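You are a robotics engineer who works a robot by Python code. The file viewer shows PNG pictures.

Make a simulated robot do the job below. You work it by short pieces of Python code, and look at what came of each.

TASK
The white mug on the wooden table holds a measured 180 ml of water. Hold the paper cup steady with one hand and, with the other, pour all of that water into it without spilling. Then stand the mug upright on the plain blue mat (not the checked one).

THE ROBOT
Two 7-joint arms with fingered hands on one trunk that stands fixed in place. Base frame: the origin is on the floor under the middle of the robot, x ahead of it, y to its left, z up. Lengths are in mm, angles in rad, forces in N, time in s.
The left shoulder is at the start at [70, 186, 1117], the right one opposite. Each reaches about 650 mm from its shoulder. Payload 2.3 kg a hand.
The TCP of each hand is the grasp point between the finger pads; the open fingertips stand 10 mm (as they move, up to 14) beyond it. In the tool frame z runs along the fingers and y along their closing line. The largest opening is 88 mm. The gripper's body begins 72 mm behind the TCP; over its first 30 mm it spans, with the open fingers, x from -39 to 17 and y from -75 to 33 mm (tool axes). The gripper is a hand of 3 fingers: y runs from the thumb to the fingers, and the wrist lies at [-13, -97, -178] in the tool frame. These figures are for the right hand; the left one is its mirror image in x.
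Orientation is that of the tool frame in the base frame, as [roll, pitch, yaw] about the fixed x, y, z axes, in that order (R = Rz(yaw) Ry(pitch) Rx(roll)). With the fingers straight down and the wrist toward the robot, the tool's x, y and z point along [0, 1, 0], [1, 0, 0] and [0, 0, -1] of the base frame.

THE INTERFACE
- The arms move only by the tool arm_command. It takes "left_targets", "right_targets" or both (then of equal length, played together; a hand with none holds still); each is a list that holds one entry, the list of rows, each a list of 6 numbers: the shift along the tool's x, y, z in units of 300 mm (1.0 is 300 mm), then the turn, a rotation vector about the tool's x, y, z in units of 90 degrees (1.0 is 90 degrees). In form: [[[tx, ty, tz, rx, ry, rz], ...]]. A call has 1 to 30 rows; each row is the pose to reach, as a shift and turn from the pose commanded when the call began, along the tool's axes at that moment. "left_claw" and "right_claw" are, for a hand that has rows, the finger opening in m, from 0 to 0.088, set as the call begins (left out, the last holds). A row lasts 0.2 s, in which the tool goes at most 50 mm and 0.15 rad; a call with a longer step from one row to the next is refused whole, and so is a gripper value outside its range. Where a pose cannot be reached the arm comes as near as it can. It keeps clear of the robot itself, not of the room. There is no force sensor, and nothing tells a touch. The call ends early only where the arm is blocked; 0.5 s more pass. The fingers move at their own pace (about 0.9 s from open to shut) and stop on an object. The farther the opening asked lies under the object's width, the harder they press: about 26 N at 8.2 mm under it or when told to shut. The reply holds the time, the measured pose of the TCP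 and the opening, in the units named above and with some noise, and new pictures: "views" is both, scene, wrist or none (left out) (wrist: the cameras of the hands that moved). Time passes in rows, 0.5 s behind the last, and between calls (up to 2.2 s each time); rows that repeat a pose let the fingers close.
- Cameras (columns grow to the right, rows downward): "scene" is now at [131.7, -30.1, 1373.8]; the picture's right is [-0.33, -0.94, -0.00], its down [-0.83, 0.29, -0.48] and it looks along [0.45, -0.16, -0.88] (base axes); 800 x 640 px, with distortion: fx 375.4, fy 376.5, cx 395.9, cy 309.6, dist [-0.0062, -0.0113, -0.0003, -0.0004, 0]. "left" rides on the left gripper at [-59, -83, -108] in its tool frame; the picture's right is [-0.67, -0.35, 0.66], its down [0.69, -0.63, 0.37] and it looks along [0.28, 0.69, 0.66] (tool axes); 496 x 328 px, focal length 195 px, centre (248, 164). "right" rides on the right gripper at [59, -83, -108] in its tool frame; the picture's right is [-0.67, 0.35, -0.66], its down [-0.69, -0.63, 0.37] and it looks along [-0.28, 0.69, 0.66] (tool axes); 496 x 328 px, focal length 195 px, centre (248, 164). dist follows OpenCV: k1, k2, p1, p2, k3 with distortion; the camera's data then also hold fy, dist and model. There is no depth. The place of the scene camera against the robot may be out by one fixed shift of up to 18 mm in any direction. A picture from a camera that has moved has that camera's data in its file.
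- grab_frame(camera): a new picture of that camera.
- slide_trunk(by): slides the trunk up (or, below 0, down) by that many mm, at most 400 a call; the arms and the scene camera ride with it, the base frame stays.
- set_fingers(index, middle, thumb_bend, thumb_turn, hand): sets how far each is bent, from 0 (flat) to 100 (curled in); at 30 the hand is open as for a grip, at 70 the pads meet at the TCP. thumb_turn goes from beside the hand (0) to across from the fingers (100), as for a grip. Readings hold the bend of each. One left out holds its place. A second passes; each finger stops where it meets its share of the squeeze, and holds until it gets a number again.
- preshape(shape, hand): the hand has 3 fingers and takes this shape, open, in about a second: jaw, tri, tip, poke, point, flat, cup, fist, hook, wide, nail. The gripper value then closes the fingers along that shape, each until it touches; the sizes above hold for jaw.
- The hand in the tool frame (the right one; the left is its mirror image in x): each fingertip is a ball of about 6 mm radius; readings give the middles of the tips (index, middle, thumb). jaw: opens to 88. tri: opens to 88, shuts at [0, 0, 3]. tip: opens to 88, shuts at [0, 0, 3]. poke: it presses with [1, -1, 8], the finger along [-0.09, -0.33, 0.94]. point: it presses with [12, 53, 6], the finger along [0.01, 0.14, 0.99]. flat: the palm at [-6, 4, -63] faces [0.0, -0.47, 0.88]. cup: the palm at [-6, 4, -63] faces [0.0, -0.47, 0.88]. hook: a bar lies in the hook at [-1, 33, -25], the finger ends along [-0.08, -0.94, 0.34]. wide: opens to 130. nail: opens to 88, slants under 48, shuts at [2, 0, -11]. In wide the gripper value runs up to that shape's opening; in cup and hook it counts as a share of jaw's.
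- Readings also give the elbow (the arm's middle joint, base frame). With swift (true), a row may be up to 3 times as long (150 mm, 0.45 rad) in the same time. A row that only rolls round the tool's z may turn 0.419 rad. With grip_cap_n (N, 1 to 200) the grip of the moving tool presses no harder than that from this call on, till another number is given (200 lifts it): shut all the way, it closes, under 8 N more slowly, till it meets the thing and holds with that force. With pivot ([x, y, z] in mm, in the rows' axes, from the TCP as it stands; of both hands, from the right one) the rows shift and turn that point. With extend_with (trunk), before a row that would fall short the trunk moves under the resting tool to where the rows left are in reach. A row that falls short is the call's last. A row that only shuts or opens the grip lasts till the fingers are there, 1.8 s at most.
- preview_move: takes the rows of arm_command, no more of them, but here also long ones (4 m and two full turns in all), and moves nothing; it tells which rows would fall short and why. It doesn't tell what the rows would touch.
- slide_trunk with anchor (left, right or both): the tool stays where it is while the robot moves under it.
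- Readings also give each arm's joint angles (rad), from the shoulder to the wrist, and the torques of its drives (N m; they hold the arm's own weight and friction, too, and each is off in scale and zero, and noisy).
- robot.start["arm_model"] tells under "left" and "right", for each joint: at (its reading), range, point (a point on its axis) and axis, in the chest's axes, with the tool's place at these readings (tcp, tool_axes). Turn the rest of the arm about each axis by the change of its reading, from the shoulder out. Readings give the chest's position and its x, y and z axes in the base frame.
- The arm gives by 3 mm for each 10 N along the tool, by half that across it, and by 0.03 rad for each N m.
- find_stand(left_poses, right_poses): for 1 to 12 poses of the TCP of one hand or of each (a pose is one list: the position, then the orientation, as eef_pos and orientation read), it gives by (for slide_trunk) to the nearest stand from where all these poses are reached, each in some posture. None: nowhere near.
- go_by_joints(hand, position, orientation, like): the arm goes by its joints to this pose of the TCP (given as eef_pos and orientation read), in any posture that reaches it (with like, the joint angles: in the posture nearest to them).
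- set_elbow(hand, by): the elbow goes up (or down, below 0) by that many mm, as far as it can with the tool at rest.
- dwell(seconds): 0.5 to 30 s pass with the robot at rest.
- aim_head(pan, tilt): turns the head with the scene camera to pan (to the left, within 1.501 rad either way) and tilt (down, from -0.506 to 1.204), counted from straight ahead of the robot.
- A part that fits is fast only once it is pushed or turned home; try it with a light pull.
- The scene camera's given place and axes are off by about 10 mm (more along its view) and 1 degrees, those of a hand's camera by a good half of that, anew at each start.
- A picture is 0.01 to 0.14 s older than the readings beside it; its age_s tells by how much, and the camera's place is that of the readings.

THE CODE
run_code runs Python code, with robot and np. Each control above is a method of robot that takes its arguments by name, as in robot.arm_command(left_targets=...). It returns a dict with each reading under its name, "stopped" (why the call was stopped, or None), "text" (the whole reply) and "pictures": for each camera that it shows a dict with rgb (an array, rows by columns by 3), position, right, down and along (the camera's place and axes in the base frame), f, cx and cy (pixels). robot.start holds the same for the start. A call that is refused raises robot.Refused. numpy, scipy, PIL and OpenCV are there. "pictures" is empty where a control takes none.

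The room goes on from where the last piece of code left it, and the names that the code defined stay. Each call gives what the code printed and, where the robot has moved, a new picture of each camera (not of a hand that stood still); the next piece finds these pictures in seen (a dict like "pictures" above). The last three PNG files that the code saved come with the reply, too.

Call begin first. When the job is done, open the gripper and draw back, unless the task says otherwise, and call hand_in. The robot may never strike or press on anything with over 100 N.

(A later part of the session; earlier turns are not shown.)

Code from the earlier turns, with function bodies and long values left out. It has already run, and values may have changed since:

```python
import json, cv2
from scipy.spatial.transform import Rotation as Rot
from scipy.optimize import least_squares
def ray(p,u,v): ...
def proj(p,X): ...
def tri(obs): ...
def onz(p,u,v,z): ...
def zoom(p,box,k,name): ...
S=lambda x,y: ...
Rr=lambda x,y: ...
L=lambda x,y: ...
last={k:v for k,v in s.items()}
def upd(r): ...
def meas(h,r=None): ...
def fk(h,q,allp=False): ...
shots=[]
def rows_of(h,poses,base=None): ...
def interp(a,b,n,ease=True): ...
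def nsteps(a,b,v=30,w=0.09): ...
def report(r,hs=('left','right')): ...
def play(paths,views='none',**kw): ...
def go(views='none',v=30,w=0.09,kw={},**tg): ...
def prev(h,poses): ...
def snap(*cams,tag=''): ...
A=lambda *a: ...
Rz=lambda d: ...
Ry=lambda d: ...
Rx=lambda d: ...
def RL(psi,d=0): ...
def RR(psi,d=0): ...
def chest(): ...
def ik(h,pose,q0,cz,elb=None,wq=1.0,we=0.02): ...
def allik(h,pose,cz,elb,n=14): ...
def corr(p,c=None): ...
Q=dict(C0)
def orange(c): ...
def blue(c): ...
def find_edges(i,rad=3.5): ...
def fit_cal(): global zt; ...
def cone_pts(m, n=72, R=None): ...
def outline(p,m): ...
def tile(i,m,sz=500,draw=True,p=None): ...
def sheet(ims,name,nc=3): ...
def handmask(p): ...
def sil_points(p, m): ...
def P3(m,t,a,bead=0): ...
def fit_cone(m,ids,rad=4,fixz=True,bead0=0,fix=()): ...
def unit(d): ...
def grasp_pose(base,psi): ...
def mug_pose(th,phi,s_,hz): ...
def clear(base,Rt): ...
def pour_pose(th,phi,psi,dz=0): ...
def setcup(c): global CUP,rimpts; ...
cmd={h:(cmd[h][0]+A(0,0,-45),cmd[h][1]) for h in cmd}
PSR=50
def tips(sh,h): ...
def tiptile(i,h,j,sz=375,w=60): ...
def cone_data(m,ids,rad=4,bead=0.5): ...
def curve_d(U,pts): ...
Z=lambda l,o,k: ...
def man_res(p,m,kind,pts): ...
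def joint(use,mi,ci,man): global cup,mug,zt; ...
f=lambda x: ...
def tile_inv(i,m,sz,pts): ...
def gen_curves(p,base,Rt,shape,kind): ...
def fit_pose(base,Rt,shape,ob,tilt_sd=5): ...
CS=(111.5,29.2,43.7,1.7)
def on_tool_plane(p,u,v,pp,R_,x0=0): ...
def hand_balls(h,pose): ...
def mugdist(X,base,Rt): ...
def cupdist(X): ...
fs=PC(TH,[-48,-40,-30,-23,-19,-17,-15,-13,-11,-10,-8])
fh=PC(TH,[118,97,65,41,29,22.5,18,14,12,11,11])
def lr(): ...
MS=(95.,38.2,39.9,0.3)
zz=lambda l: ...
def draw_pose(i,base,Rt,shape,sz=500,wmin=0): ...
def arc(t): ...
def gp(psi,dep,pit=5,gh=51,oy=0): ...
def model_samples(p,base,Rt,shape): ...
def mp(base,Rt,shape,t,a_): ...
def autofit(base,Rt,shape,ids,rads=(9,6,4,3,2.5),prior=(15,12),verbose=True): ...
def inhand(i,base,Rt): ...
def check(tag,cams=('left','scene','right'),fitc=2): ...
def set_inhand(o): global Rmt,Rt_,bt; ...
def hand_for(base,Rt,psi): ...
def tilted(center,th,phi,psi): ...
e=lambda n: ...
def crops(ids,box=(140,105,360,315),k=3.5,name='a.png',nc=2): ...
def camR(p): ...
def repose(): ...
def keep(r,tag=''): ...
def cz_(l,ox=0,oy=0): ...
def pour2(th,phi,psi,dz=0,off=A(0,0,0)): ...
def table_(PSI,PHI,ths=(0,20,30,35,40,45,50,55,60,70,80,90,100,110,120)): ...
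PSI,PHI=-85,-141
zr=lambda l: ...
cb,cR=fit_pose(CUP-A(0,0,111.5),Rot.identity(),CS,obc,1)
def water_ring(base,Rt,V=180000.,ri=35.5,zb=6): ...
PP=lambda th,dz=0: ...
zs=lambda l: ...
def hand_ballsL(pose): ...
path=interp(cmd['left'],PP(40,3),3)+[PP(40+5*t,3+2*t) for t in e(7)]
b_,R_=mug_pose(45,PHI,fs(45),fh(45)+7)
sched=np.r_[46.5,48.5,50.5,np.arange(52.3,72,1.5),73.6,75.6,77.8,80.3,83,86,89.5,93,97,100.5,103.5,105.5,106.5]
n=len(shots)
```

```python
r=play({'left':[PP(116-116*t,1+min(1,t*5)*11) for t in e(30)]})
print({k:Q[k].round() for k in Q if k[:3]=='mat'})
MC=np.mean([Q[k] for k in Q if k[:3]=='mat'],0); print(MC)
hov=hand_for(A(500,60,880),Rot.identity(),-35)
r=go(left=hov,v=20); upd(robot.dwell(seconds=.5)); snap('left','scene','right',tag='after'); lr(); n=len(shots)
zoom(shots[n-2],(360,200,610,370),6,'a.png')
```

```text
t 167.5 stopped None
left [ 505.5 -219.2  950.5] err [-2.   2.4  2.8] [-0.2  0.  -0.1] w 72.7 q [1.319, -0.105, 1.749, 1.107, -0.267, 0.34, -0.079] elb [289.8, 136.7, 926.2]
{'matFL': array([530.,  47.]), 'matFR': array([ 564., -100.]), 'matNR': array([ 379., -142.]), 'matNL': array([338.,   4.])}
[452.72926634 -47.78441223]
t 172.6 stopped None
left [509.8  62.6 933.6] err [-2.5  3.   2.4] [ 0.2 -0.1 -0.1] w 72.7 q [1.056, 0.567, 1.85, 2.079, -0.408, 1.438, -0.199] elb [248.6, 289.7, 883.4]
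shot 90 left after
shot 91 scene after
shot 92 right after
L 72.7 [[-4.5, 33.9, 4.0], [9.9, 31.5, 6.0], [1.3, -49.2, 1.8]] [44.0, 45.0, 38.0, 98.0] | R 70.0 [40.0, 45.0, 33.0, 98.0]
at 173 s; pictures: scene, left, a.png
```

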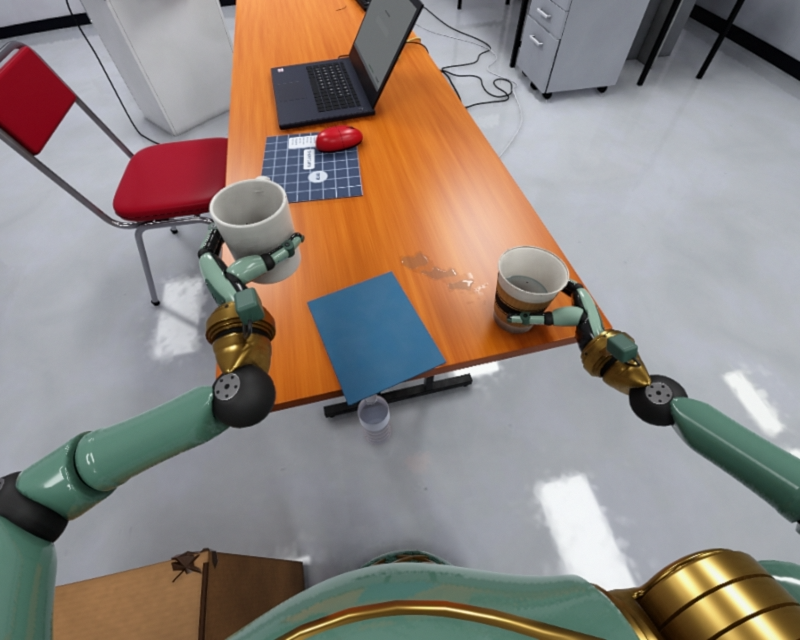

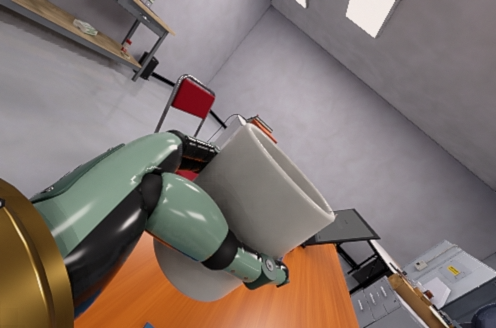

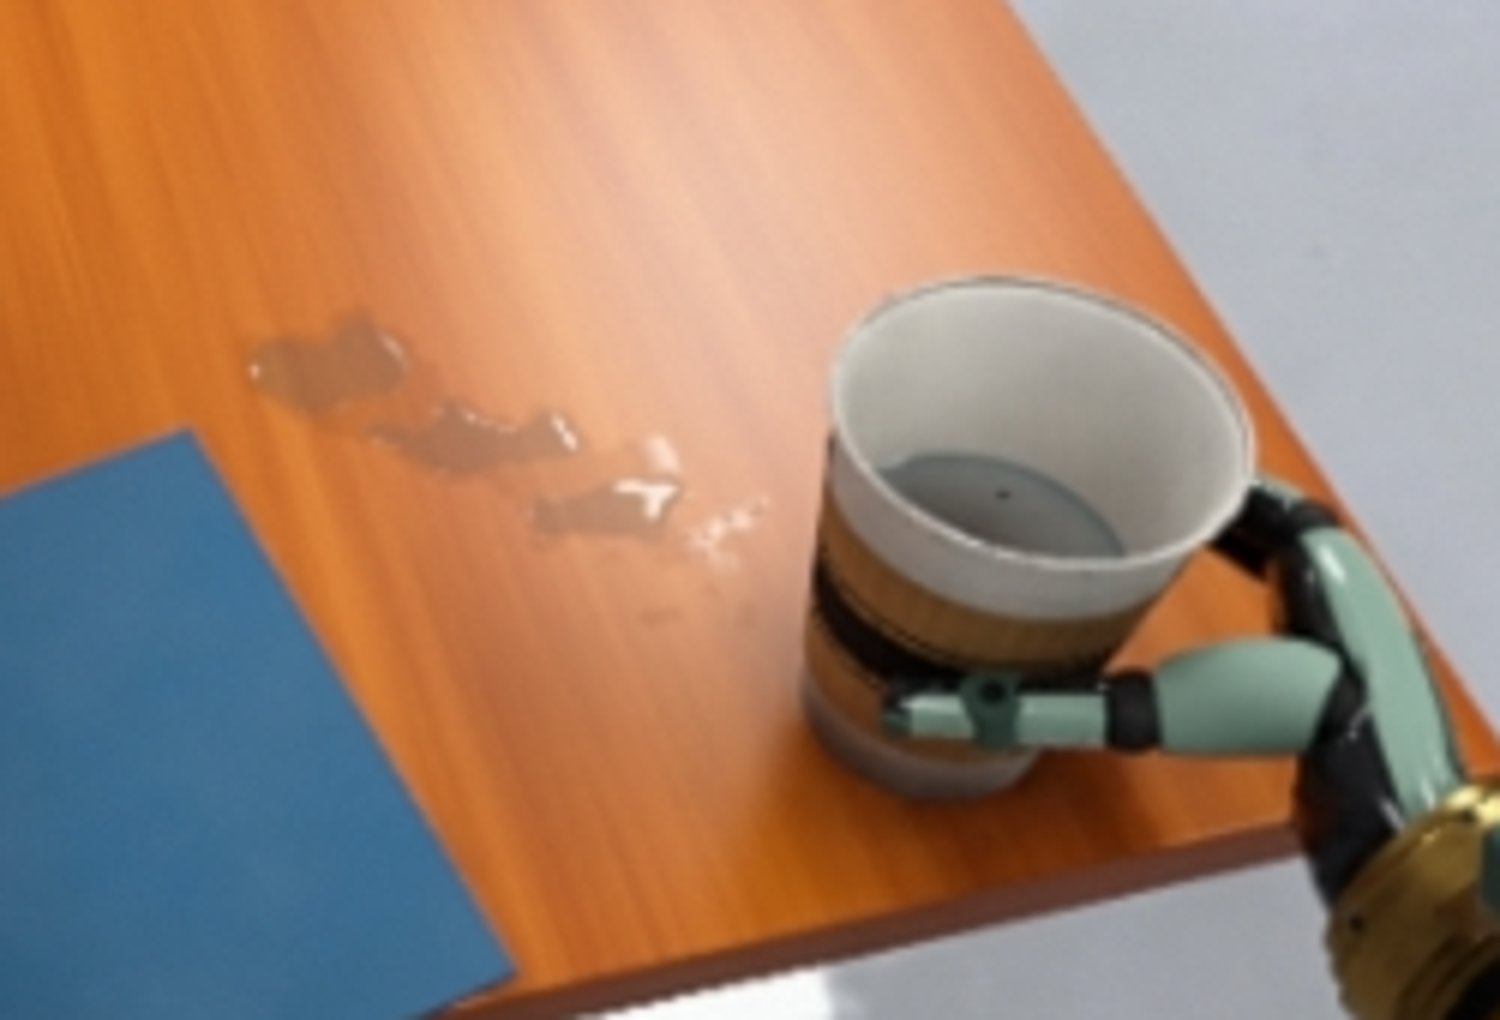

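```python
p=corr(shots[91]); zq=lambda l:np.array(l,float)/6+[360,200]-.5
polys=[[(248,372),(270,342),(325,335),(360,315),(400,345),(405,375),(345,400),(300,410),(265,398)],[(372,435),(430,425),(455,402),(490,420),(550,413),(578,440),(520,455),(460,472),(415,455)],[(530,515),(570,492),(640,480),(680,482),(665,525),(545,533)],[(640,440),(672,435),(680,470),(650,470)],[(690,540),(730,510),(768,500),(720,552)]]
tot=0
for pl in polys:
    X=np.array([onz(p,*q,749)[:2] for q in zq(pl)]); a_=cv2.contourArea(X.astype(np.float32)); tot+=a_; print(X.mean(0).round(),round(a_))
print('area',tot)
pts=zq([(882,468),(920,456),(970,454),(1030,468),(1080,497),(1110,525),(1127,550)])
cb,cR=fit_pose(cb,Rot.identity(),CS,[(91,'rim',zq([(830,385),(855,325),(920,286),(1000,275),(1100,292),(1190,340),(1245,410),(1255,460),(1220,530),(1150,565),(1080,572),(980,550),(880,480)])),(91,'base',zq([(803,700),(840,762),(920,798),(985,792)]))],1)
def f(x):
    r_=29.2-.6+(43.7-29.2)*x[0]/111.5; a_=np.linspace(0,2*np.pi,121)
    return curve_d(proj(p,cb+cR.apply([0,0,x[0]])+np.stack([r_*np.cos(a_),r_*np.sin(a_),0*a_],1)),pts)
h=least_squares(f,[60.]).x[0]; print('level',h)
for zb in(2,5,8):
    r0=28.6+.13*zb; r1=28.6+.13*h; print(zb,np.pi*(h-zb)*(r0*r0+r0*r1+r1*r1)/3/1000)
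print(last['right_fingertips'])
sheet([cv2.resize(shots[i]['rgb'][85:285,115:315],None,fx=3.5,fy=3.5,interpolation=cv2.INTER_CUBIC) for i in(39,92)],'a.png',2)
```

```text
[ 578. -142.] 1042
[ 543. -177.] 740
[ 510. -205.] 527
[ 524. -226.] 104
[ 496. -235.] 135
area 2548.350046109408
base [ 434.  -267.3  739.2] axis [ 0.025 -0.034  0.999] top [ 436.7 -271.   850.6] res 0.33
level 58.059093507474905
2 186.8447285557416
5 178.88827728002573
8 170.71679969513488
[[4.5, 38.1, 3.6], [-10.2, 34.6, 4.3], [-0.8, -45.3, 2.7]]
at 173 s; pictures: a.png
```

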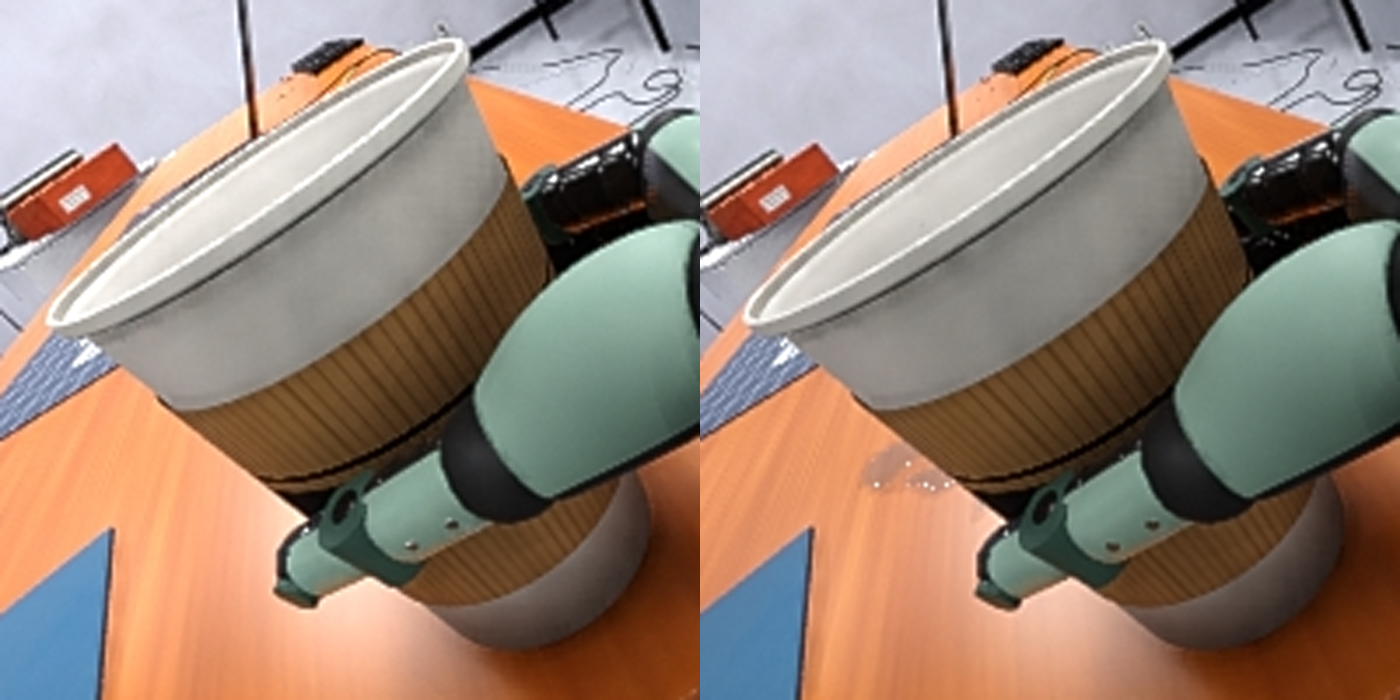

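```python
g0=cmd['right']; up=A(0,0,4); sh=A(0,-30,0)
p1=(g0[0]+up,g0[1]); p2=(g0[0]+up+sh,g0[1]); p3=(g0[0]+sh-A(0,0,0.5),g0[1])
r=play({'right':interp(g0,p1,5)+interp(p1,p2,16)+interp(p2,p3,7)}); upd(robot.dwell(seconds=1)); lr()
snap('right','scene',tag='cback'); n=len(shots)
sheet([draw_pose(i,A(429,-293,749),Rot.identity(),CS,700) for i in(n-2,n-1)],'a.png',2)
```

```text
t 178.9 stopped None
right [ 431.3 -295.8  804.6] err [ 0.4  1.  -0.9] [-0.2 -0.1  0.1] w 69.9 q [2.59, 2.08, 0.253, 1.934, -0.998, -0.019, 0.328] elb [31.6, -387.0, 874.2]
L 72.7 [[-4.5, 33.9, 4.0], [9.9, 31.5, 6.0], [1.3, -49.2, 1.8]] [44.0, 45.0, 38.0, 98.0] | R 69.9 [40.0, 45.0, 33.0, 98.0]
shot 93 right cback
shot 94 scene cback
at 180 s; pictures: scene, right, a.png
```

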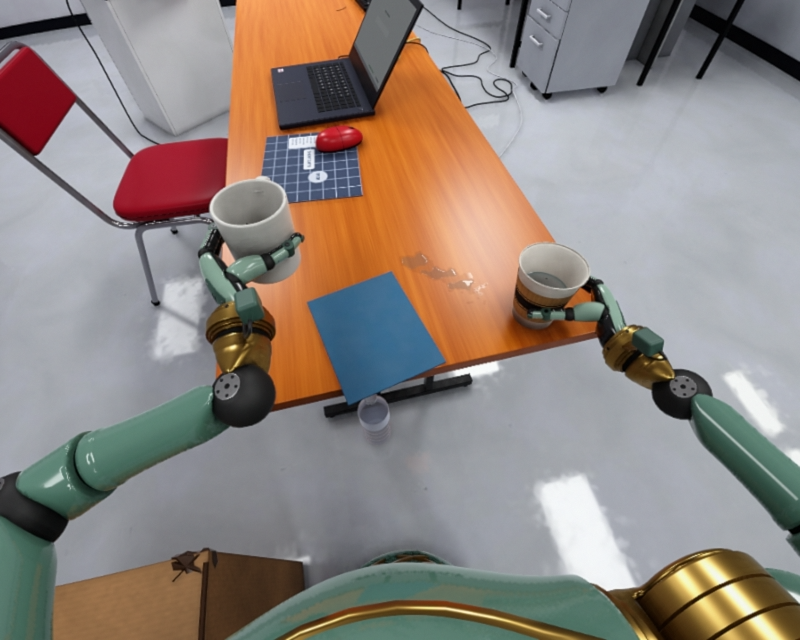

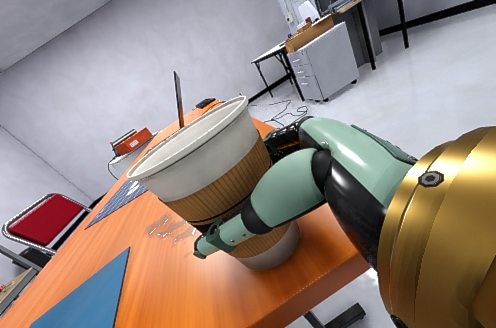

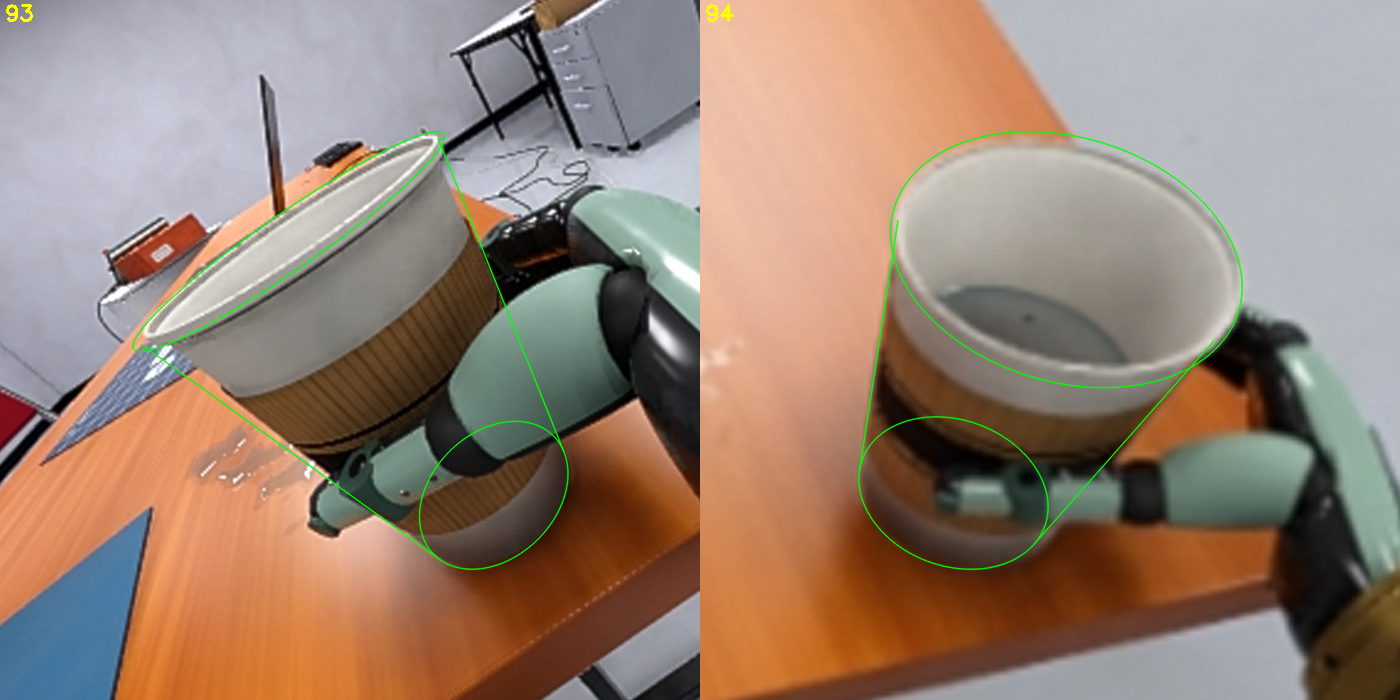

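```python
c=cmd['right']
r=play({'right':[c]*6},right_claw=0.080); r=play({'right':[c]*5},right_claw=0.10); r=play({'right':[c]*5},right_claw=0.128); print(last['right_fingertips'])
snap('right','scene',tag='crel'); n=len(shots)
sheet([draw_pose(i,A(429,-293,749),Rot.identity(),CS,700) for i in(n-2,n-1)],'a.png',2)
```

```text
t 182.4 stopped None
right [ 431.3 -295.3  804.3] err [ 0.4  1.5 -1.2] [-0.2 -0.1  0.1] w 80.3 q [2.588, 2.08, 0.253, 1.934, -0.998, -0.017, 0.328] elb [31.6, -390.8, 872.8]
t 184.1 stopped None
right [ 431.7 -295.6  804.2] err [ 0.8  1.2 -1.3] [-0.2 -0.1  0. ] w 101.7 q [2.59, 2.08, 0.251, 1.934, -0.997, -0.017, 0.328] elb [31.6, -390.8, 872.8]
t 185.7 stopped None
right [ 431.7 -295.6  804.2] err [ 0.8  1.2 -1.3] [-0.2 -0.1  0. ] w 127.1 q [2.59, 2.08, 0.251, 1.934, -0.997, -0.017, 0.328] elb [31.6, -390.8, 872.8]
[[5.5, 68.9, -11.2], [-9.7, 70.3, -9.4], [-0.2, -70.2, -11.2]]
shot 95 right crel
shot 96 scene crel
at 186 s; pictures: scene, right, a.png
```

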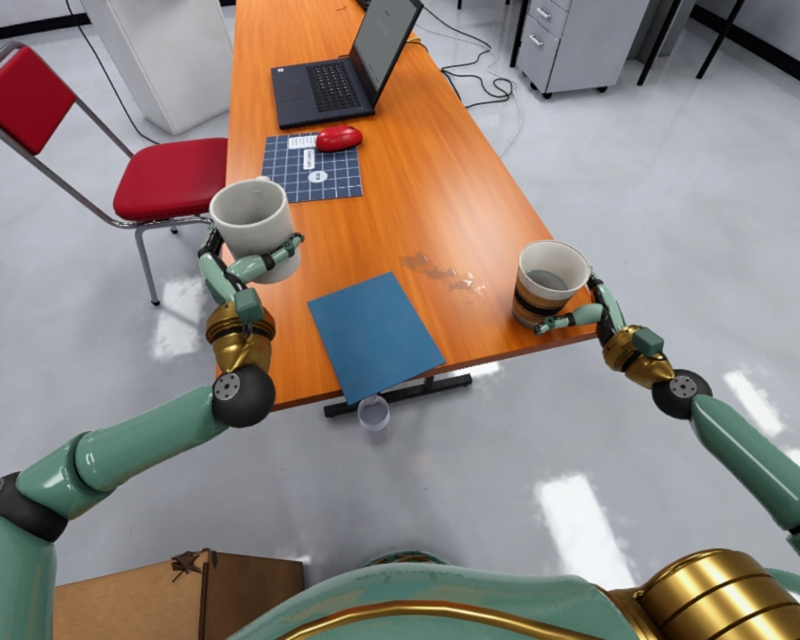

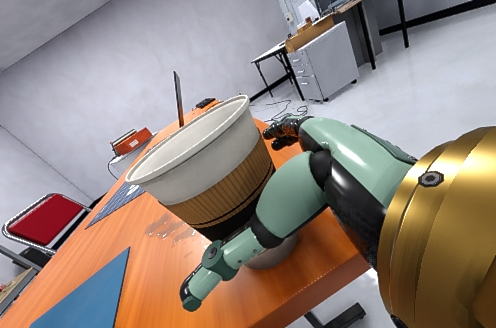

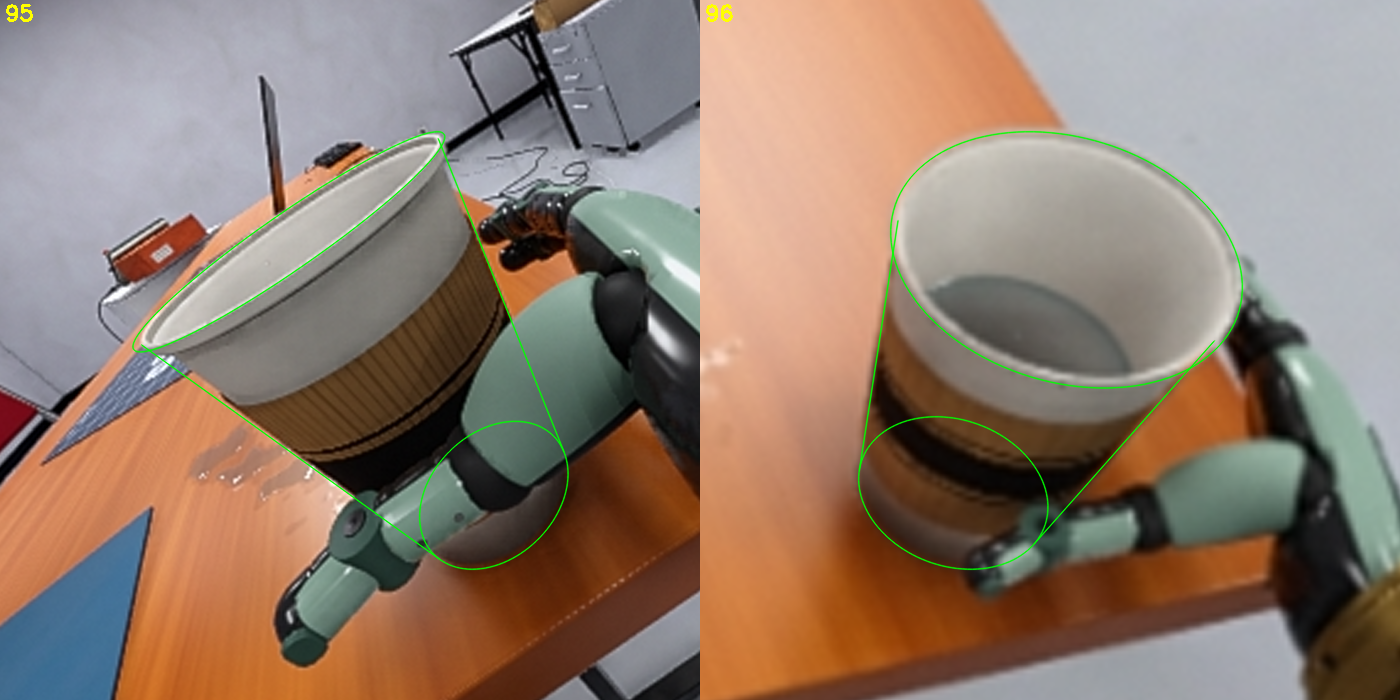

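```python
c=cmd['right']; r=go(right=(c[0]-unit(PSR)*100+A(0,0,10),c[1]),v=12)
PSP=-42; PL=A(463,-47,751)
Rtl=Rot.from_rotvec(np.cross([0,0,1],unit(PSP+15))*np.radians(2.5))
hv=hand_for(PL+A(0,0,70),Rtl,PSP); hv2=hand_for(PL+A(0,0,25),Rtl,PSP); fin=hand_for(PL,Rtl,PSP)
prev('left',interp(cmd['left'],hv,5)+[hv2,fin])
print('low points',[(fin[0]+fin[1].apply(q_)).round() for q_ in[(44,-30,-90),(44,-45,-115),(45,-70,-145),(46,-97,-178),(24,30,-60)]])
r=go(left=hv,v=20); r=go(left=hv2,v=12); upd(robot.dwell(seconds=.5))
ids,mb,mR,o=check('hover',('left','scene','right'),3)
sheet([draw_pose(i,mb,mR,MS) for i in ids],'a.png'); crops([81,ids[0]],name='c.png')
```

```text
t 188.8 stopped None
right [ 366.  -372.5  814.5] err [-0.7  0.9 -1. ] [-0.2  0.1  0.1] w 127.1 q [2.41, 2.363, 0.761, 1.798, -0.885, -0.564, 0.131] elb [-20.2, -358.8, 852.2]
every row is in reach
left fingertips at the last pose, as now bent (base frame): [[502.0, -26.0, 808.0], [503.0, -28.0, 794.0], [445.0, -85.0, 801.0]]
low points [array([390., -11., 759.]), array([362.,  -5., 759.]), array([323.,  -4., 758.]), array([280.,  -2., 757.]), array([453.,  13., 779.])]
t 192.0 stopped None
left [477.5 -49.6 872.9] err [0.4 0.3 1.3] [-0.2 -0.2 -0.3] w 72.7 q [0.96, 0.218, 1.674, 1.859, -0.579, 1.48, -0.147] elb [258.8, 214.6, 847.7]
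t 193.6 stopped None
left [477.7 -48.2 827.8] err [0.6 1.7 1.2] [-0.1 -0.3 -0.2] w 72.7 q [0.89, 0.215, 1.592, 1.733, -0.686, 1.426, -0.007] elb [248.5, 212.9, 831.7]
shot 97 left hover
shot 98 scene hover
shot 99 right hover
base [465.6 -43.5 777.6] axis [ 0.021 -0.048  0.999] n 116 med 0.44
  in hand: centre y,z [-5.8 -8.9] grip height 50.8 lean y,z deg [0.1 1.9]
L 72.7 [[-4.5, 33.9, 4.0], [9.9, 31.5, 6.0], [1.3, -49.2, 1.8]] [44.0, 45.0, 38.0, 98.0] | R 127.1 [14.0, 16.0, 0.0, 100.0]
at 194 s; pictures: scene, right, left, a.png, c.png
```

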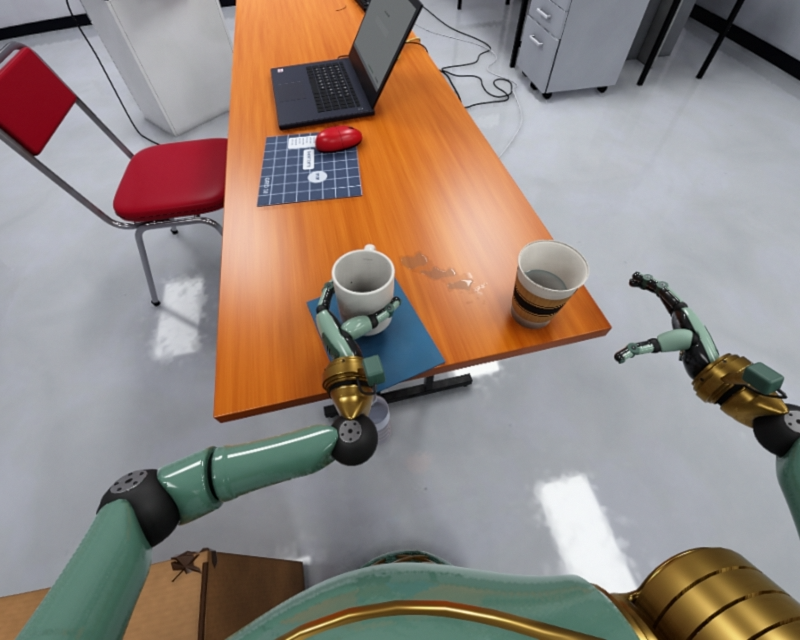

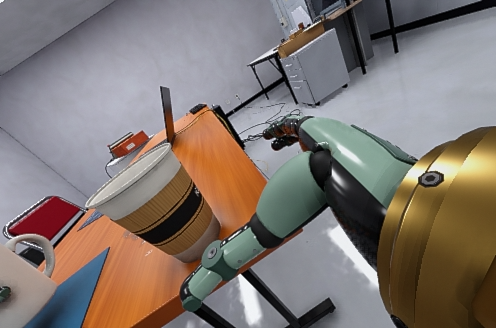

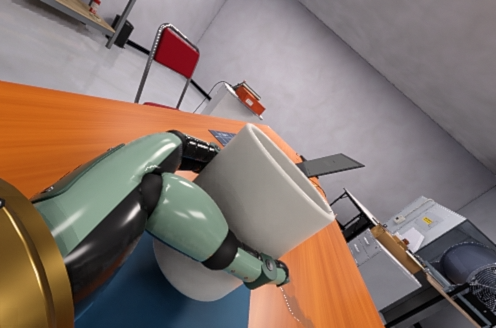

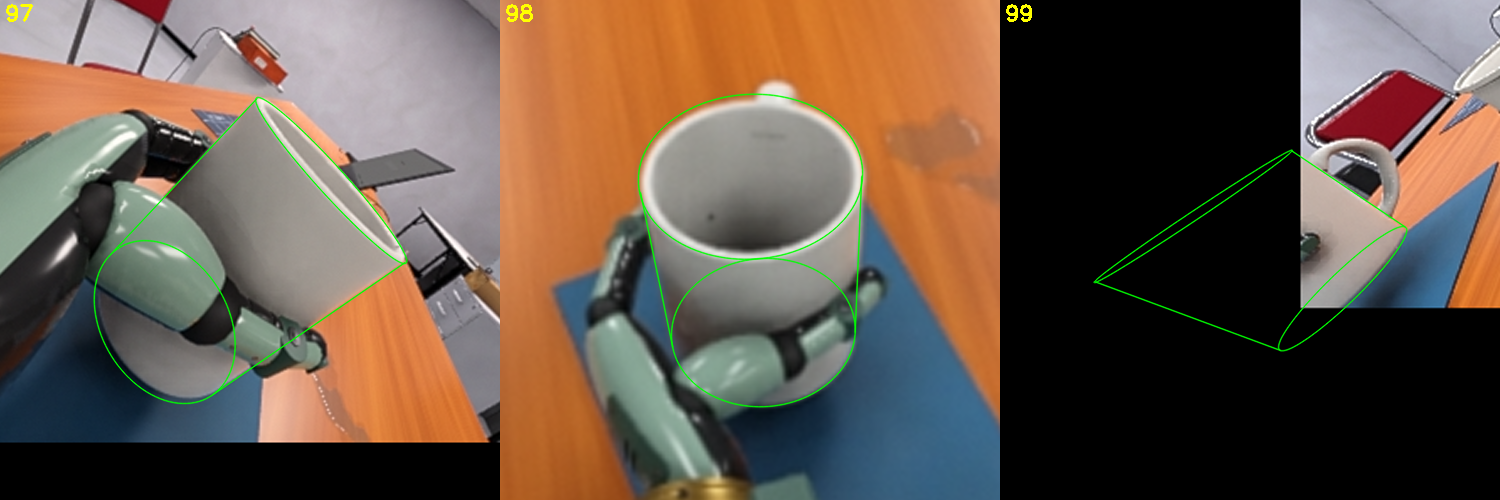

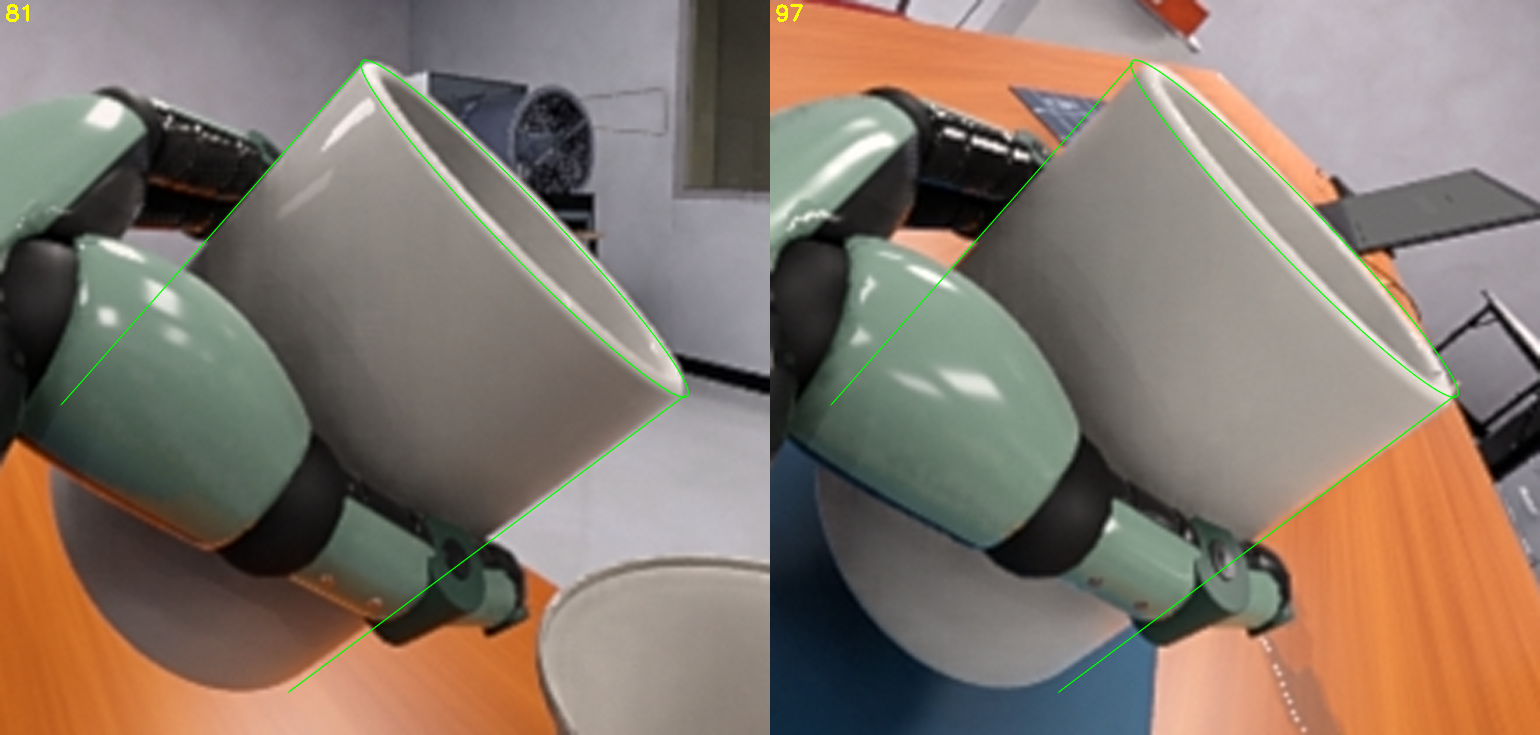

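```python
c=cmd['left']; f1=(c[0]-A(0,0,20),c[1]); f2=(c[0]-A(0,0,26),c[1])
r=play({'left':interp(c,f1,8)+interp(f1,f2,7)}); print(last['left_joint torques'])
r=play({'left':[f2]*6},grip_cap_n=3); lr()
r=play({'left':[f2]*6},left_claw=0.095); r=play({'left':[f2]*5},left_claw=0.128); lr()
snap('left','scene','right',tag='placed'); n=len(shots)
mb,mR=autofit(A(465,-45,751),Rot.identity(),MS,[n-3,n-2,n-1]); inhand(n-3,mb,mR)
sheet([draw_pose(i,mb,mR,MS) for i in range(n-3,n)],'a.png')
```

```text
t 197.5 stopped None
left [475.5 -47.6 804. ] err [-1.6  2.3  3.4] [-0.2 -0.3 -0.2] w 72.2 q [0.833, 0.197, 1.576, 1.634, -0.757, 1.379, 0.063] elb [237.8, 206.3, 827.3]
[3.74, -1.02, 1.09, 1.44, -0.08, -0.39, -0.04]
t 199.1 stopped None
left [477.  -48.2 801.7] err [-0.1  1.7  1.1] [-0.1 -0.2 -0.3] w 76.1 q [0.833, 0.197, 1.576, 1.634, -0.757, 1.381, 0.061] elb [237.8, 206.3, 827.3]
L 76.1 [[-4.3, 33.9, 3.0], [8.9, 30.1, 4.8], [-0.7, -55.5, -2.3]] [44.0, 47.0, 12.0, 98.0] | R 127.1 [14.0, 16.0, 0.0, 100.0]
t 202.6 stopped None
left [477.  -48.4 802.9] err [-0.1  1.5  2.3] [-0.1 -0.1 -0.2] w 104.8 q [0.831, 0.197, 1.576, 1.635, -0.756, 1.379, 0.065] elb [237.8, 206.3, 827.3]
t 204.8 stopped None
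left [477.2 -48.3 802.8] err [0.1 1.6 2.2] [-0.1 -0.1 -0.2] w 127.4 q [0.831, 0.197, 1.576, 1.634, -0.757, 1.379, 0.065] elb [237.8, 206.3, 827.3]
L 127.4 [[-4.9, 69.0, -11.2], [9.0, 70.3, -9.8], [0.4, -69.8, -12.9]] [14.0, 16.0, 0.0, 100.0] | R 127.1 [14.0, 16.0, 0.0, 100.0]
shot 100 left placed
shot 101 scene placed
shot 102 right placed
base [466.  -47.5 752.7] axis [-0.024 -0.005  1.   ] n 106 med 0.53
  in hand: centre y,z [-8.3 -8. ] grip height 49.5 lean y,z deg [ 0.1 -1.8]
at 205 s; pictures: scene, left, a.png
```

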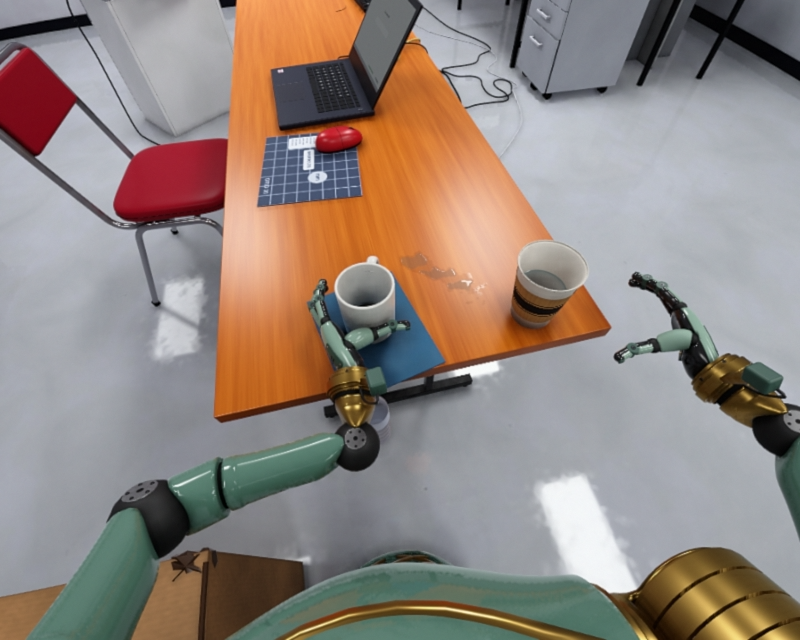

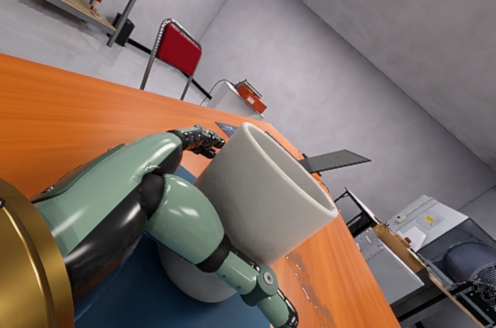

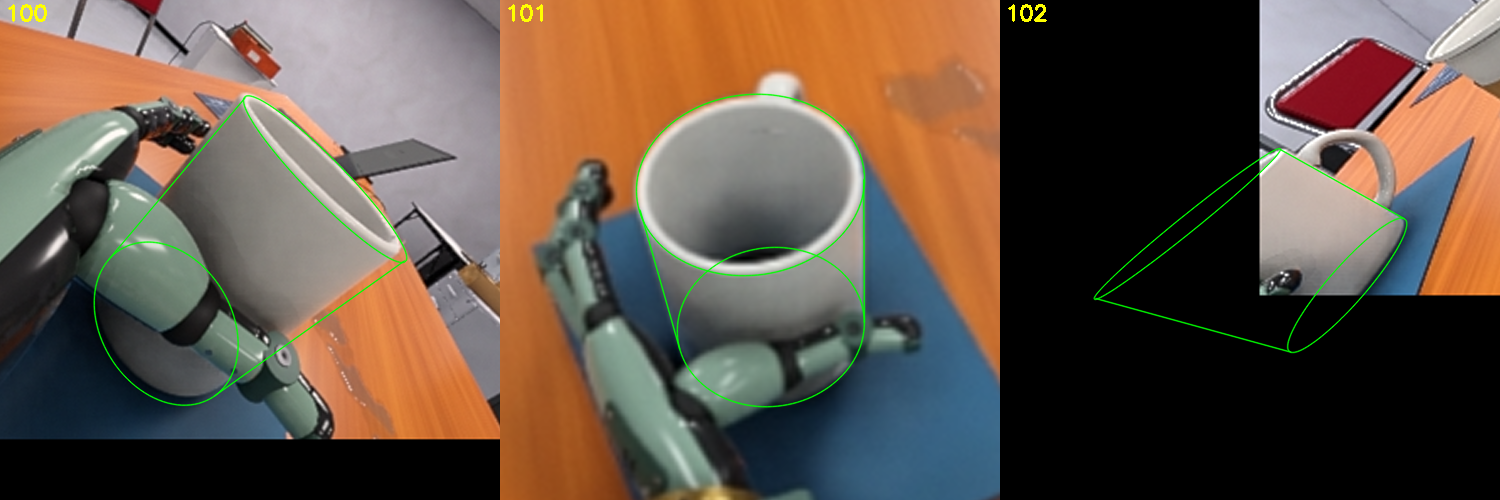

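```python
c=cmd['left']; b1=(c[0]-unit(PSP)*30+A(0,0,4),c[1]); b2=(c[0]-unit(PSP)*95+A(0,0,25),c[1])
prev('left',[b1,b2,(b2[0]+A(0,50,110),RL(-45,25))])
r=go(left=b1,v=7); r=go(left=b2,v=14)
r=go(left=(b2[0]+A(0,50,110),RL(-45,25)),right=(cmd['right'][0]+A(0,-25,130),RR(55,25)),v=22)
upd(robot.dwell(seconds=2)); snap('left','scene','right',tag='final'); n=len(shots)
mb,mR=autofit(A(465,-45,751),Rot.identity(),MS,[n-3,n-2])
zoom(shots[n-2],(280,210,620,420),4,'a.png')
print('mat corners now predicted',proj(corr(shots[n-2]),np.array([np.r_[Q[k],751] for k in Q if k[:3]=='mat'])).round())
```

```text
left hand would fall short: row 3 (row 3: joint 4 at its end (1 is at the shoulder); short by 57.0 mm and 0.192 rad; the last pose is in reach with the trunk moved by -100.0 mm; with extend_with the robot looks for a place from which the rows are in reach)
left fingertips at the last pose, as now bent (base frame): [[449.0, 120.0, 946.0], [446.0, 124.0, 933.0], [349.0, 24.0, 942.0]]
t 206.5 stopped None
left [454.3 -27.8 805.9] err [-0.5  2.   1.3] [-0.1 -0.1 -0.3] w 127.4 q [0.808, 0.3, 1.548, 1.806, -0.78, 1.449, 0.037] elb [229.3, 231.8, 820.4]
t 208.4 stopped None
left [405.9  16.2 827.3] err [-0.6  2.6  1.7] [-0.1 -0.1 -0.3] w 127.4 q [0.778, 0.511, 1.491, 2.18, -0.84, 1.595, -0.051] elb [217.6, 277.0, 826.6]
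t 209.9 stopped None
left [406.4  42.2 883.1] err [ -0.1 -21.4 -52.5] [-7.4 -8.8  1. ] w 127.4 q [0.972, 0.63, 1.716, 2.519, -0.325, 1.724, -0.382] elb [236.4, 301.3, 870.5]
right [ 365.6 -387.6  901.7] err [ -1.1  10.8 -43.8] [ 3.6 -2.7 -1.8] w 127.1 q [2.107, 2.126, 1.222, 1.852, -0.986, -0.674, 0.503] elb [-14.4, -393.0, 919.3]
shot 103 left final
shot 104 scene final
shot 105 right final
base [466.8 -47.7 751.6] axis [-0.018  0.005  1.   ] n 105 med 0.35
mat corners now predicted [[306. 301.]
 [391. 270.]
 [445. 360.]
 [349. 408.]]
at 212 s; pictures: scene, right, left, a.png
```

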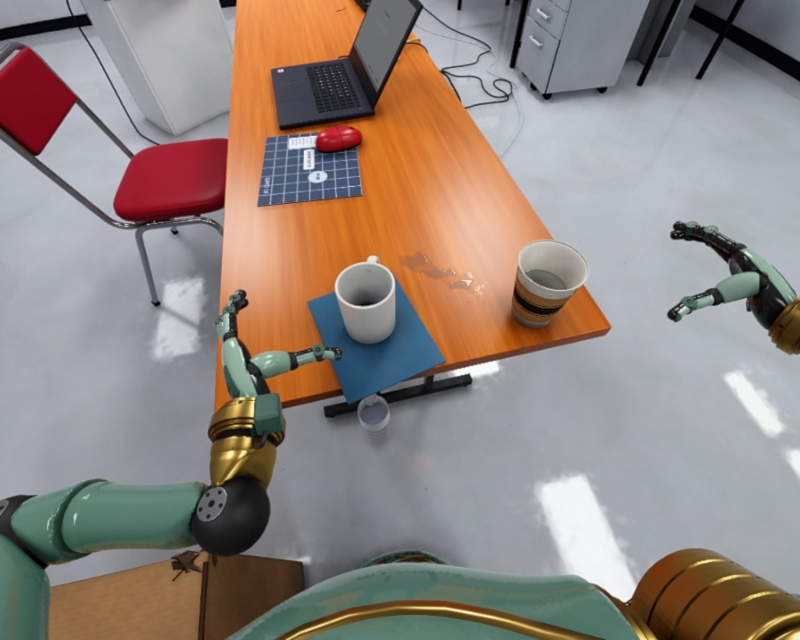

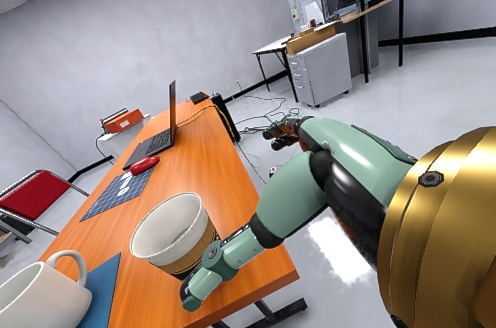

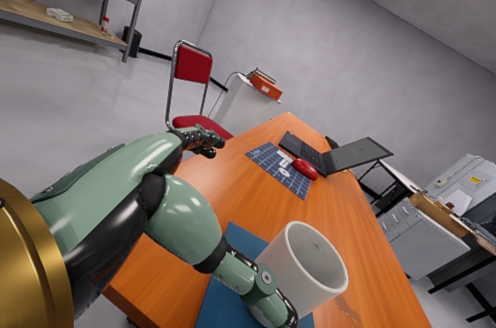

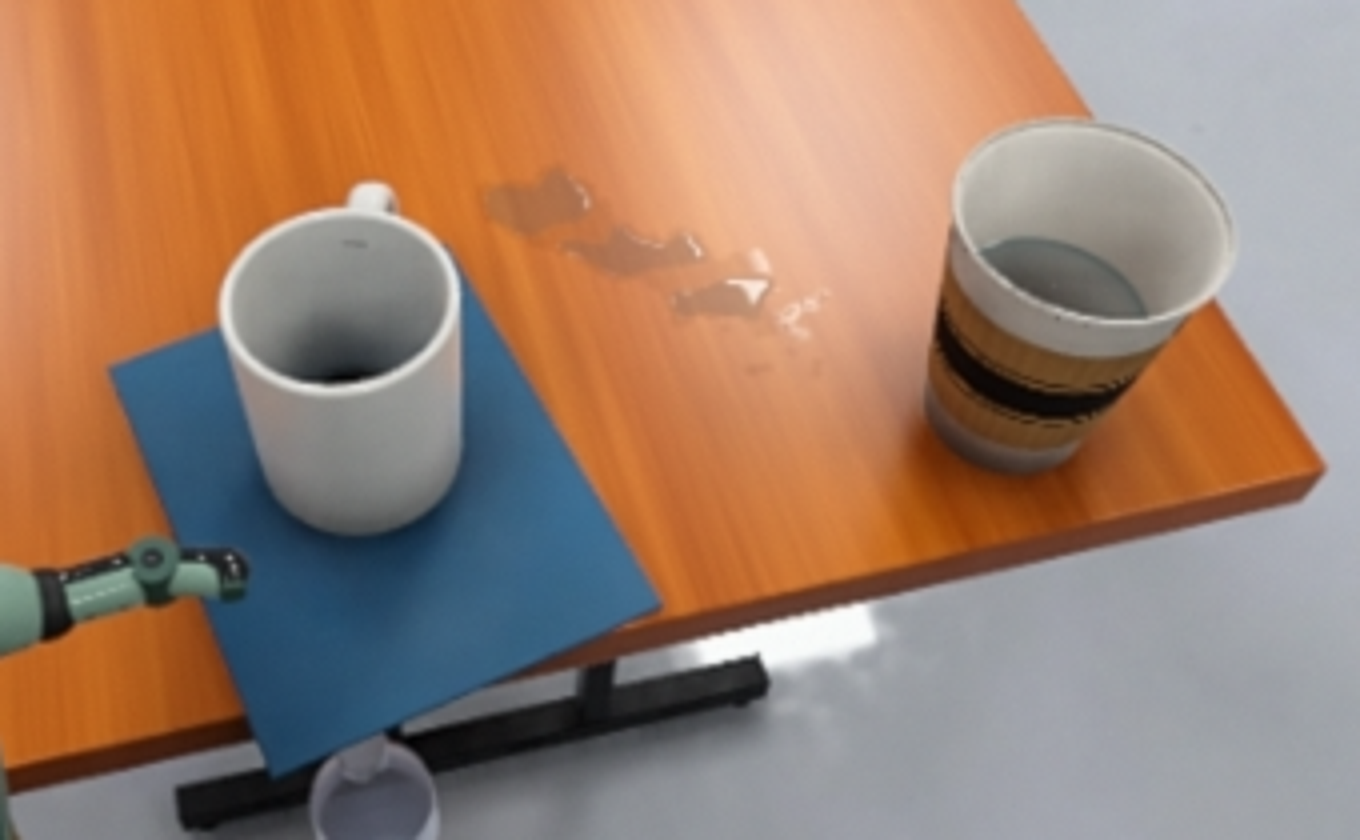

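```python
r=upd(robot.slide_trunk(by=135)); print(r['stopped'],last['left_eef_pos'],last['right_eef_pos'])
upd(robot.dwell(seconds=1)); snap('scene','left','right',tag='end'); n=len(shots)
zoom(shots[n-3],(290,270,610,460),4,'a.png')
```

```text
None [408.0, 39.7, 1018.3] [366.4, -389.2, 1034.6]
shot 106 scene end
shot 107 left end
shot 108 right end
at 215 s; pictures: scene, right, left, a.png
```

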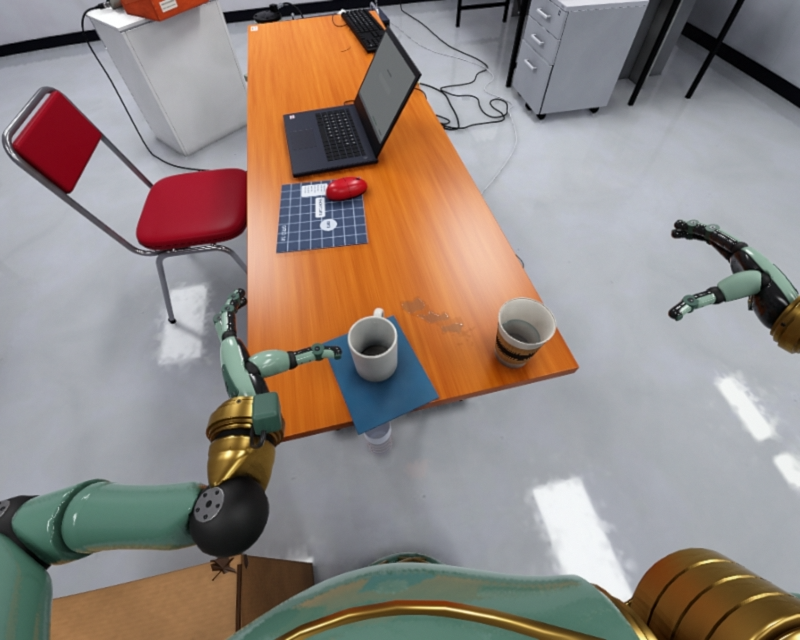

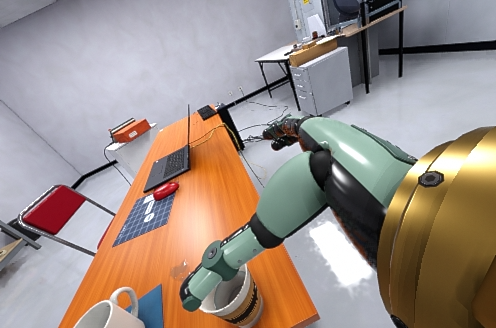

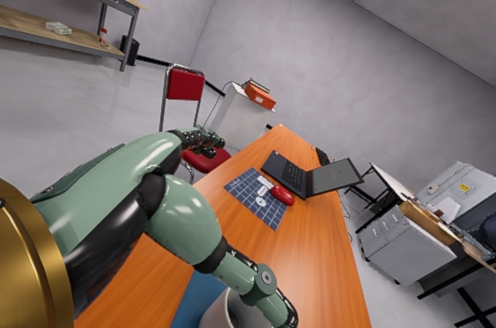

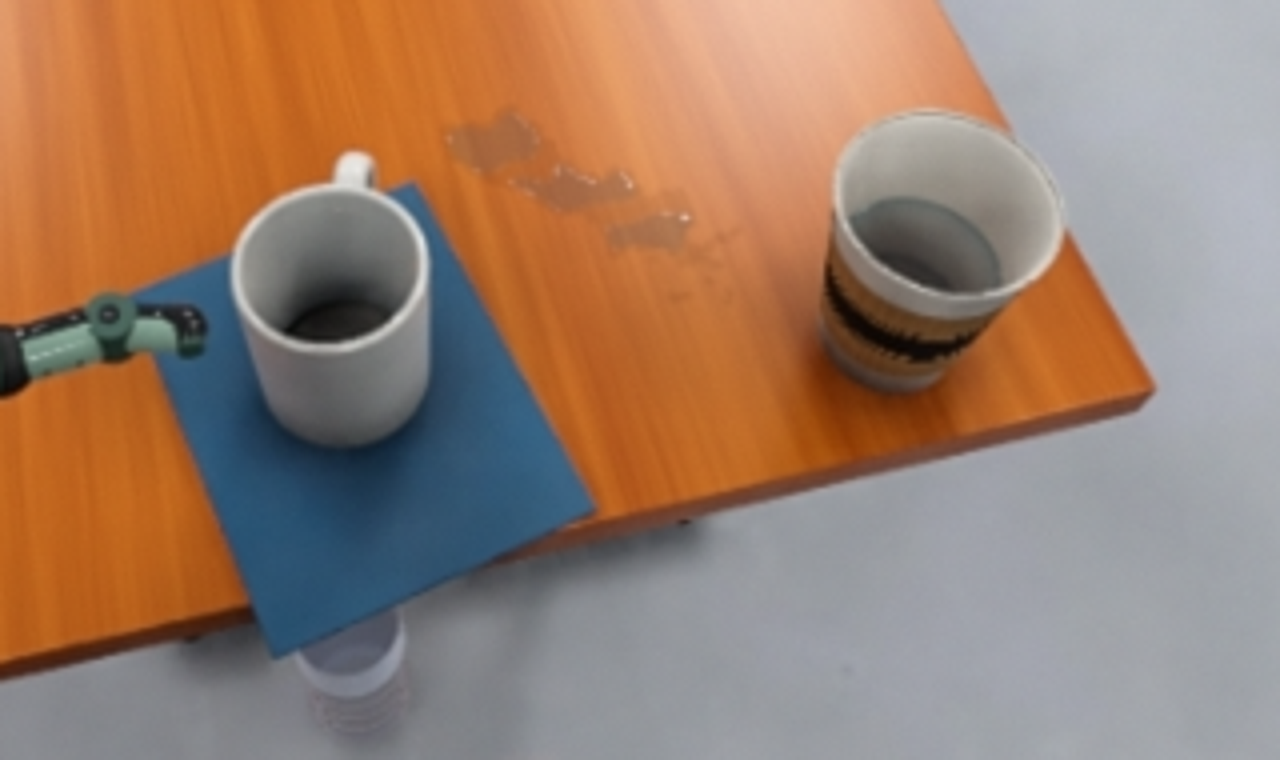

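Request:
hand_in()

```text
Handed in.
```

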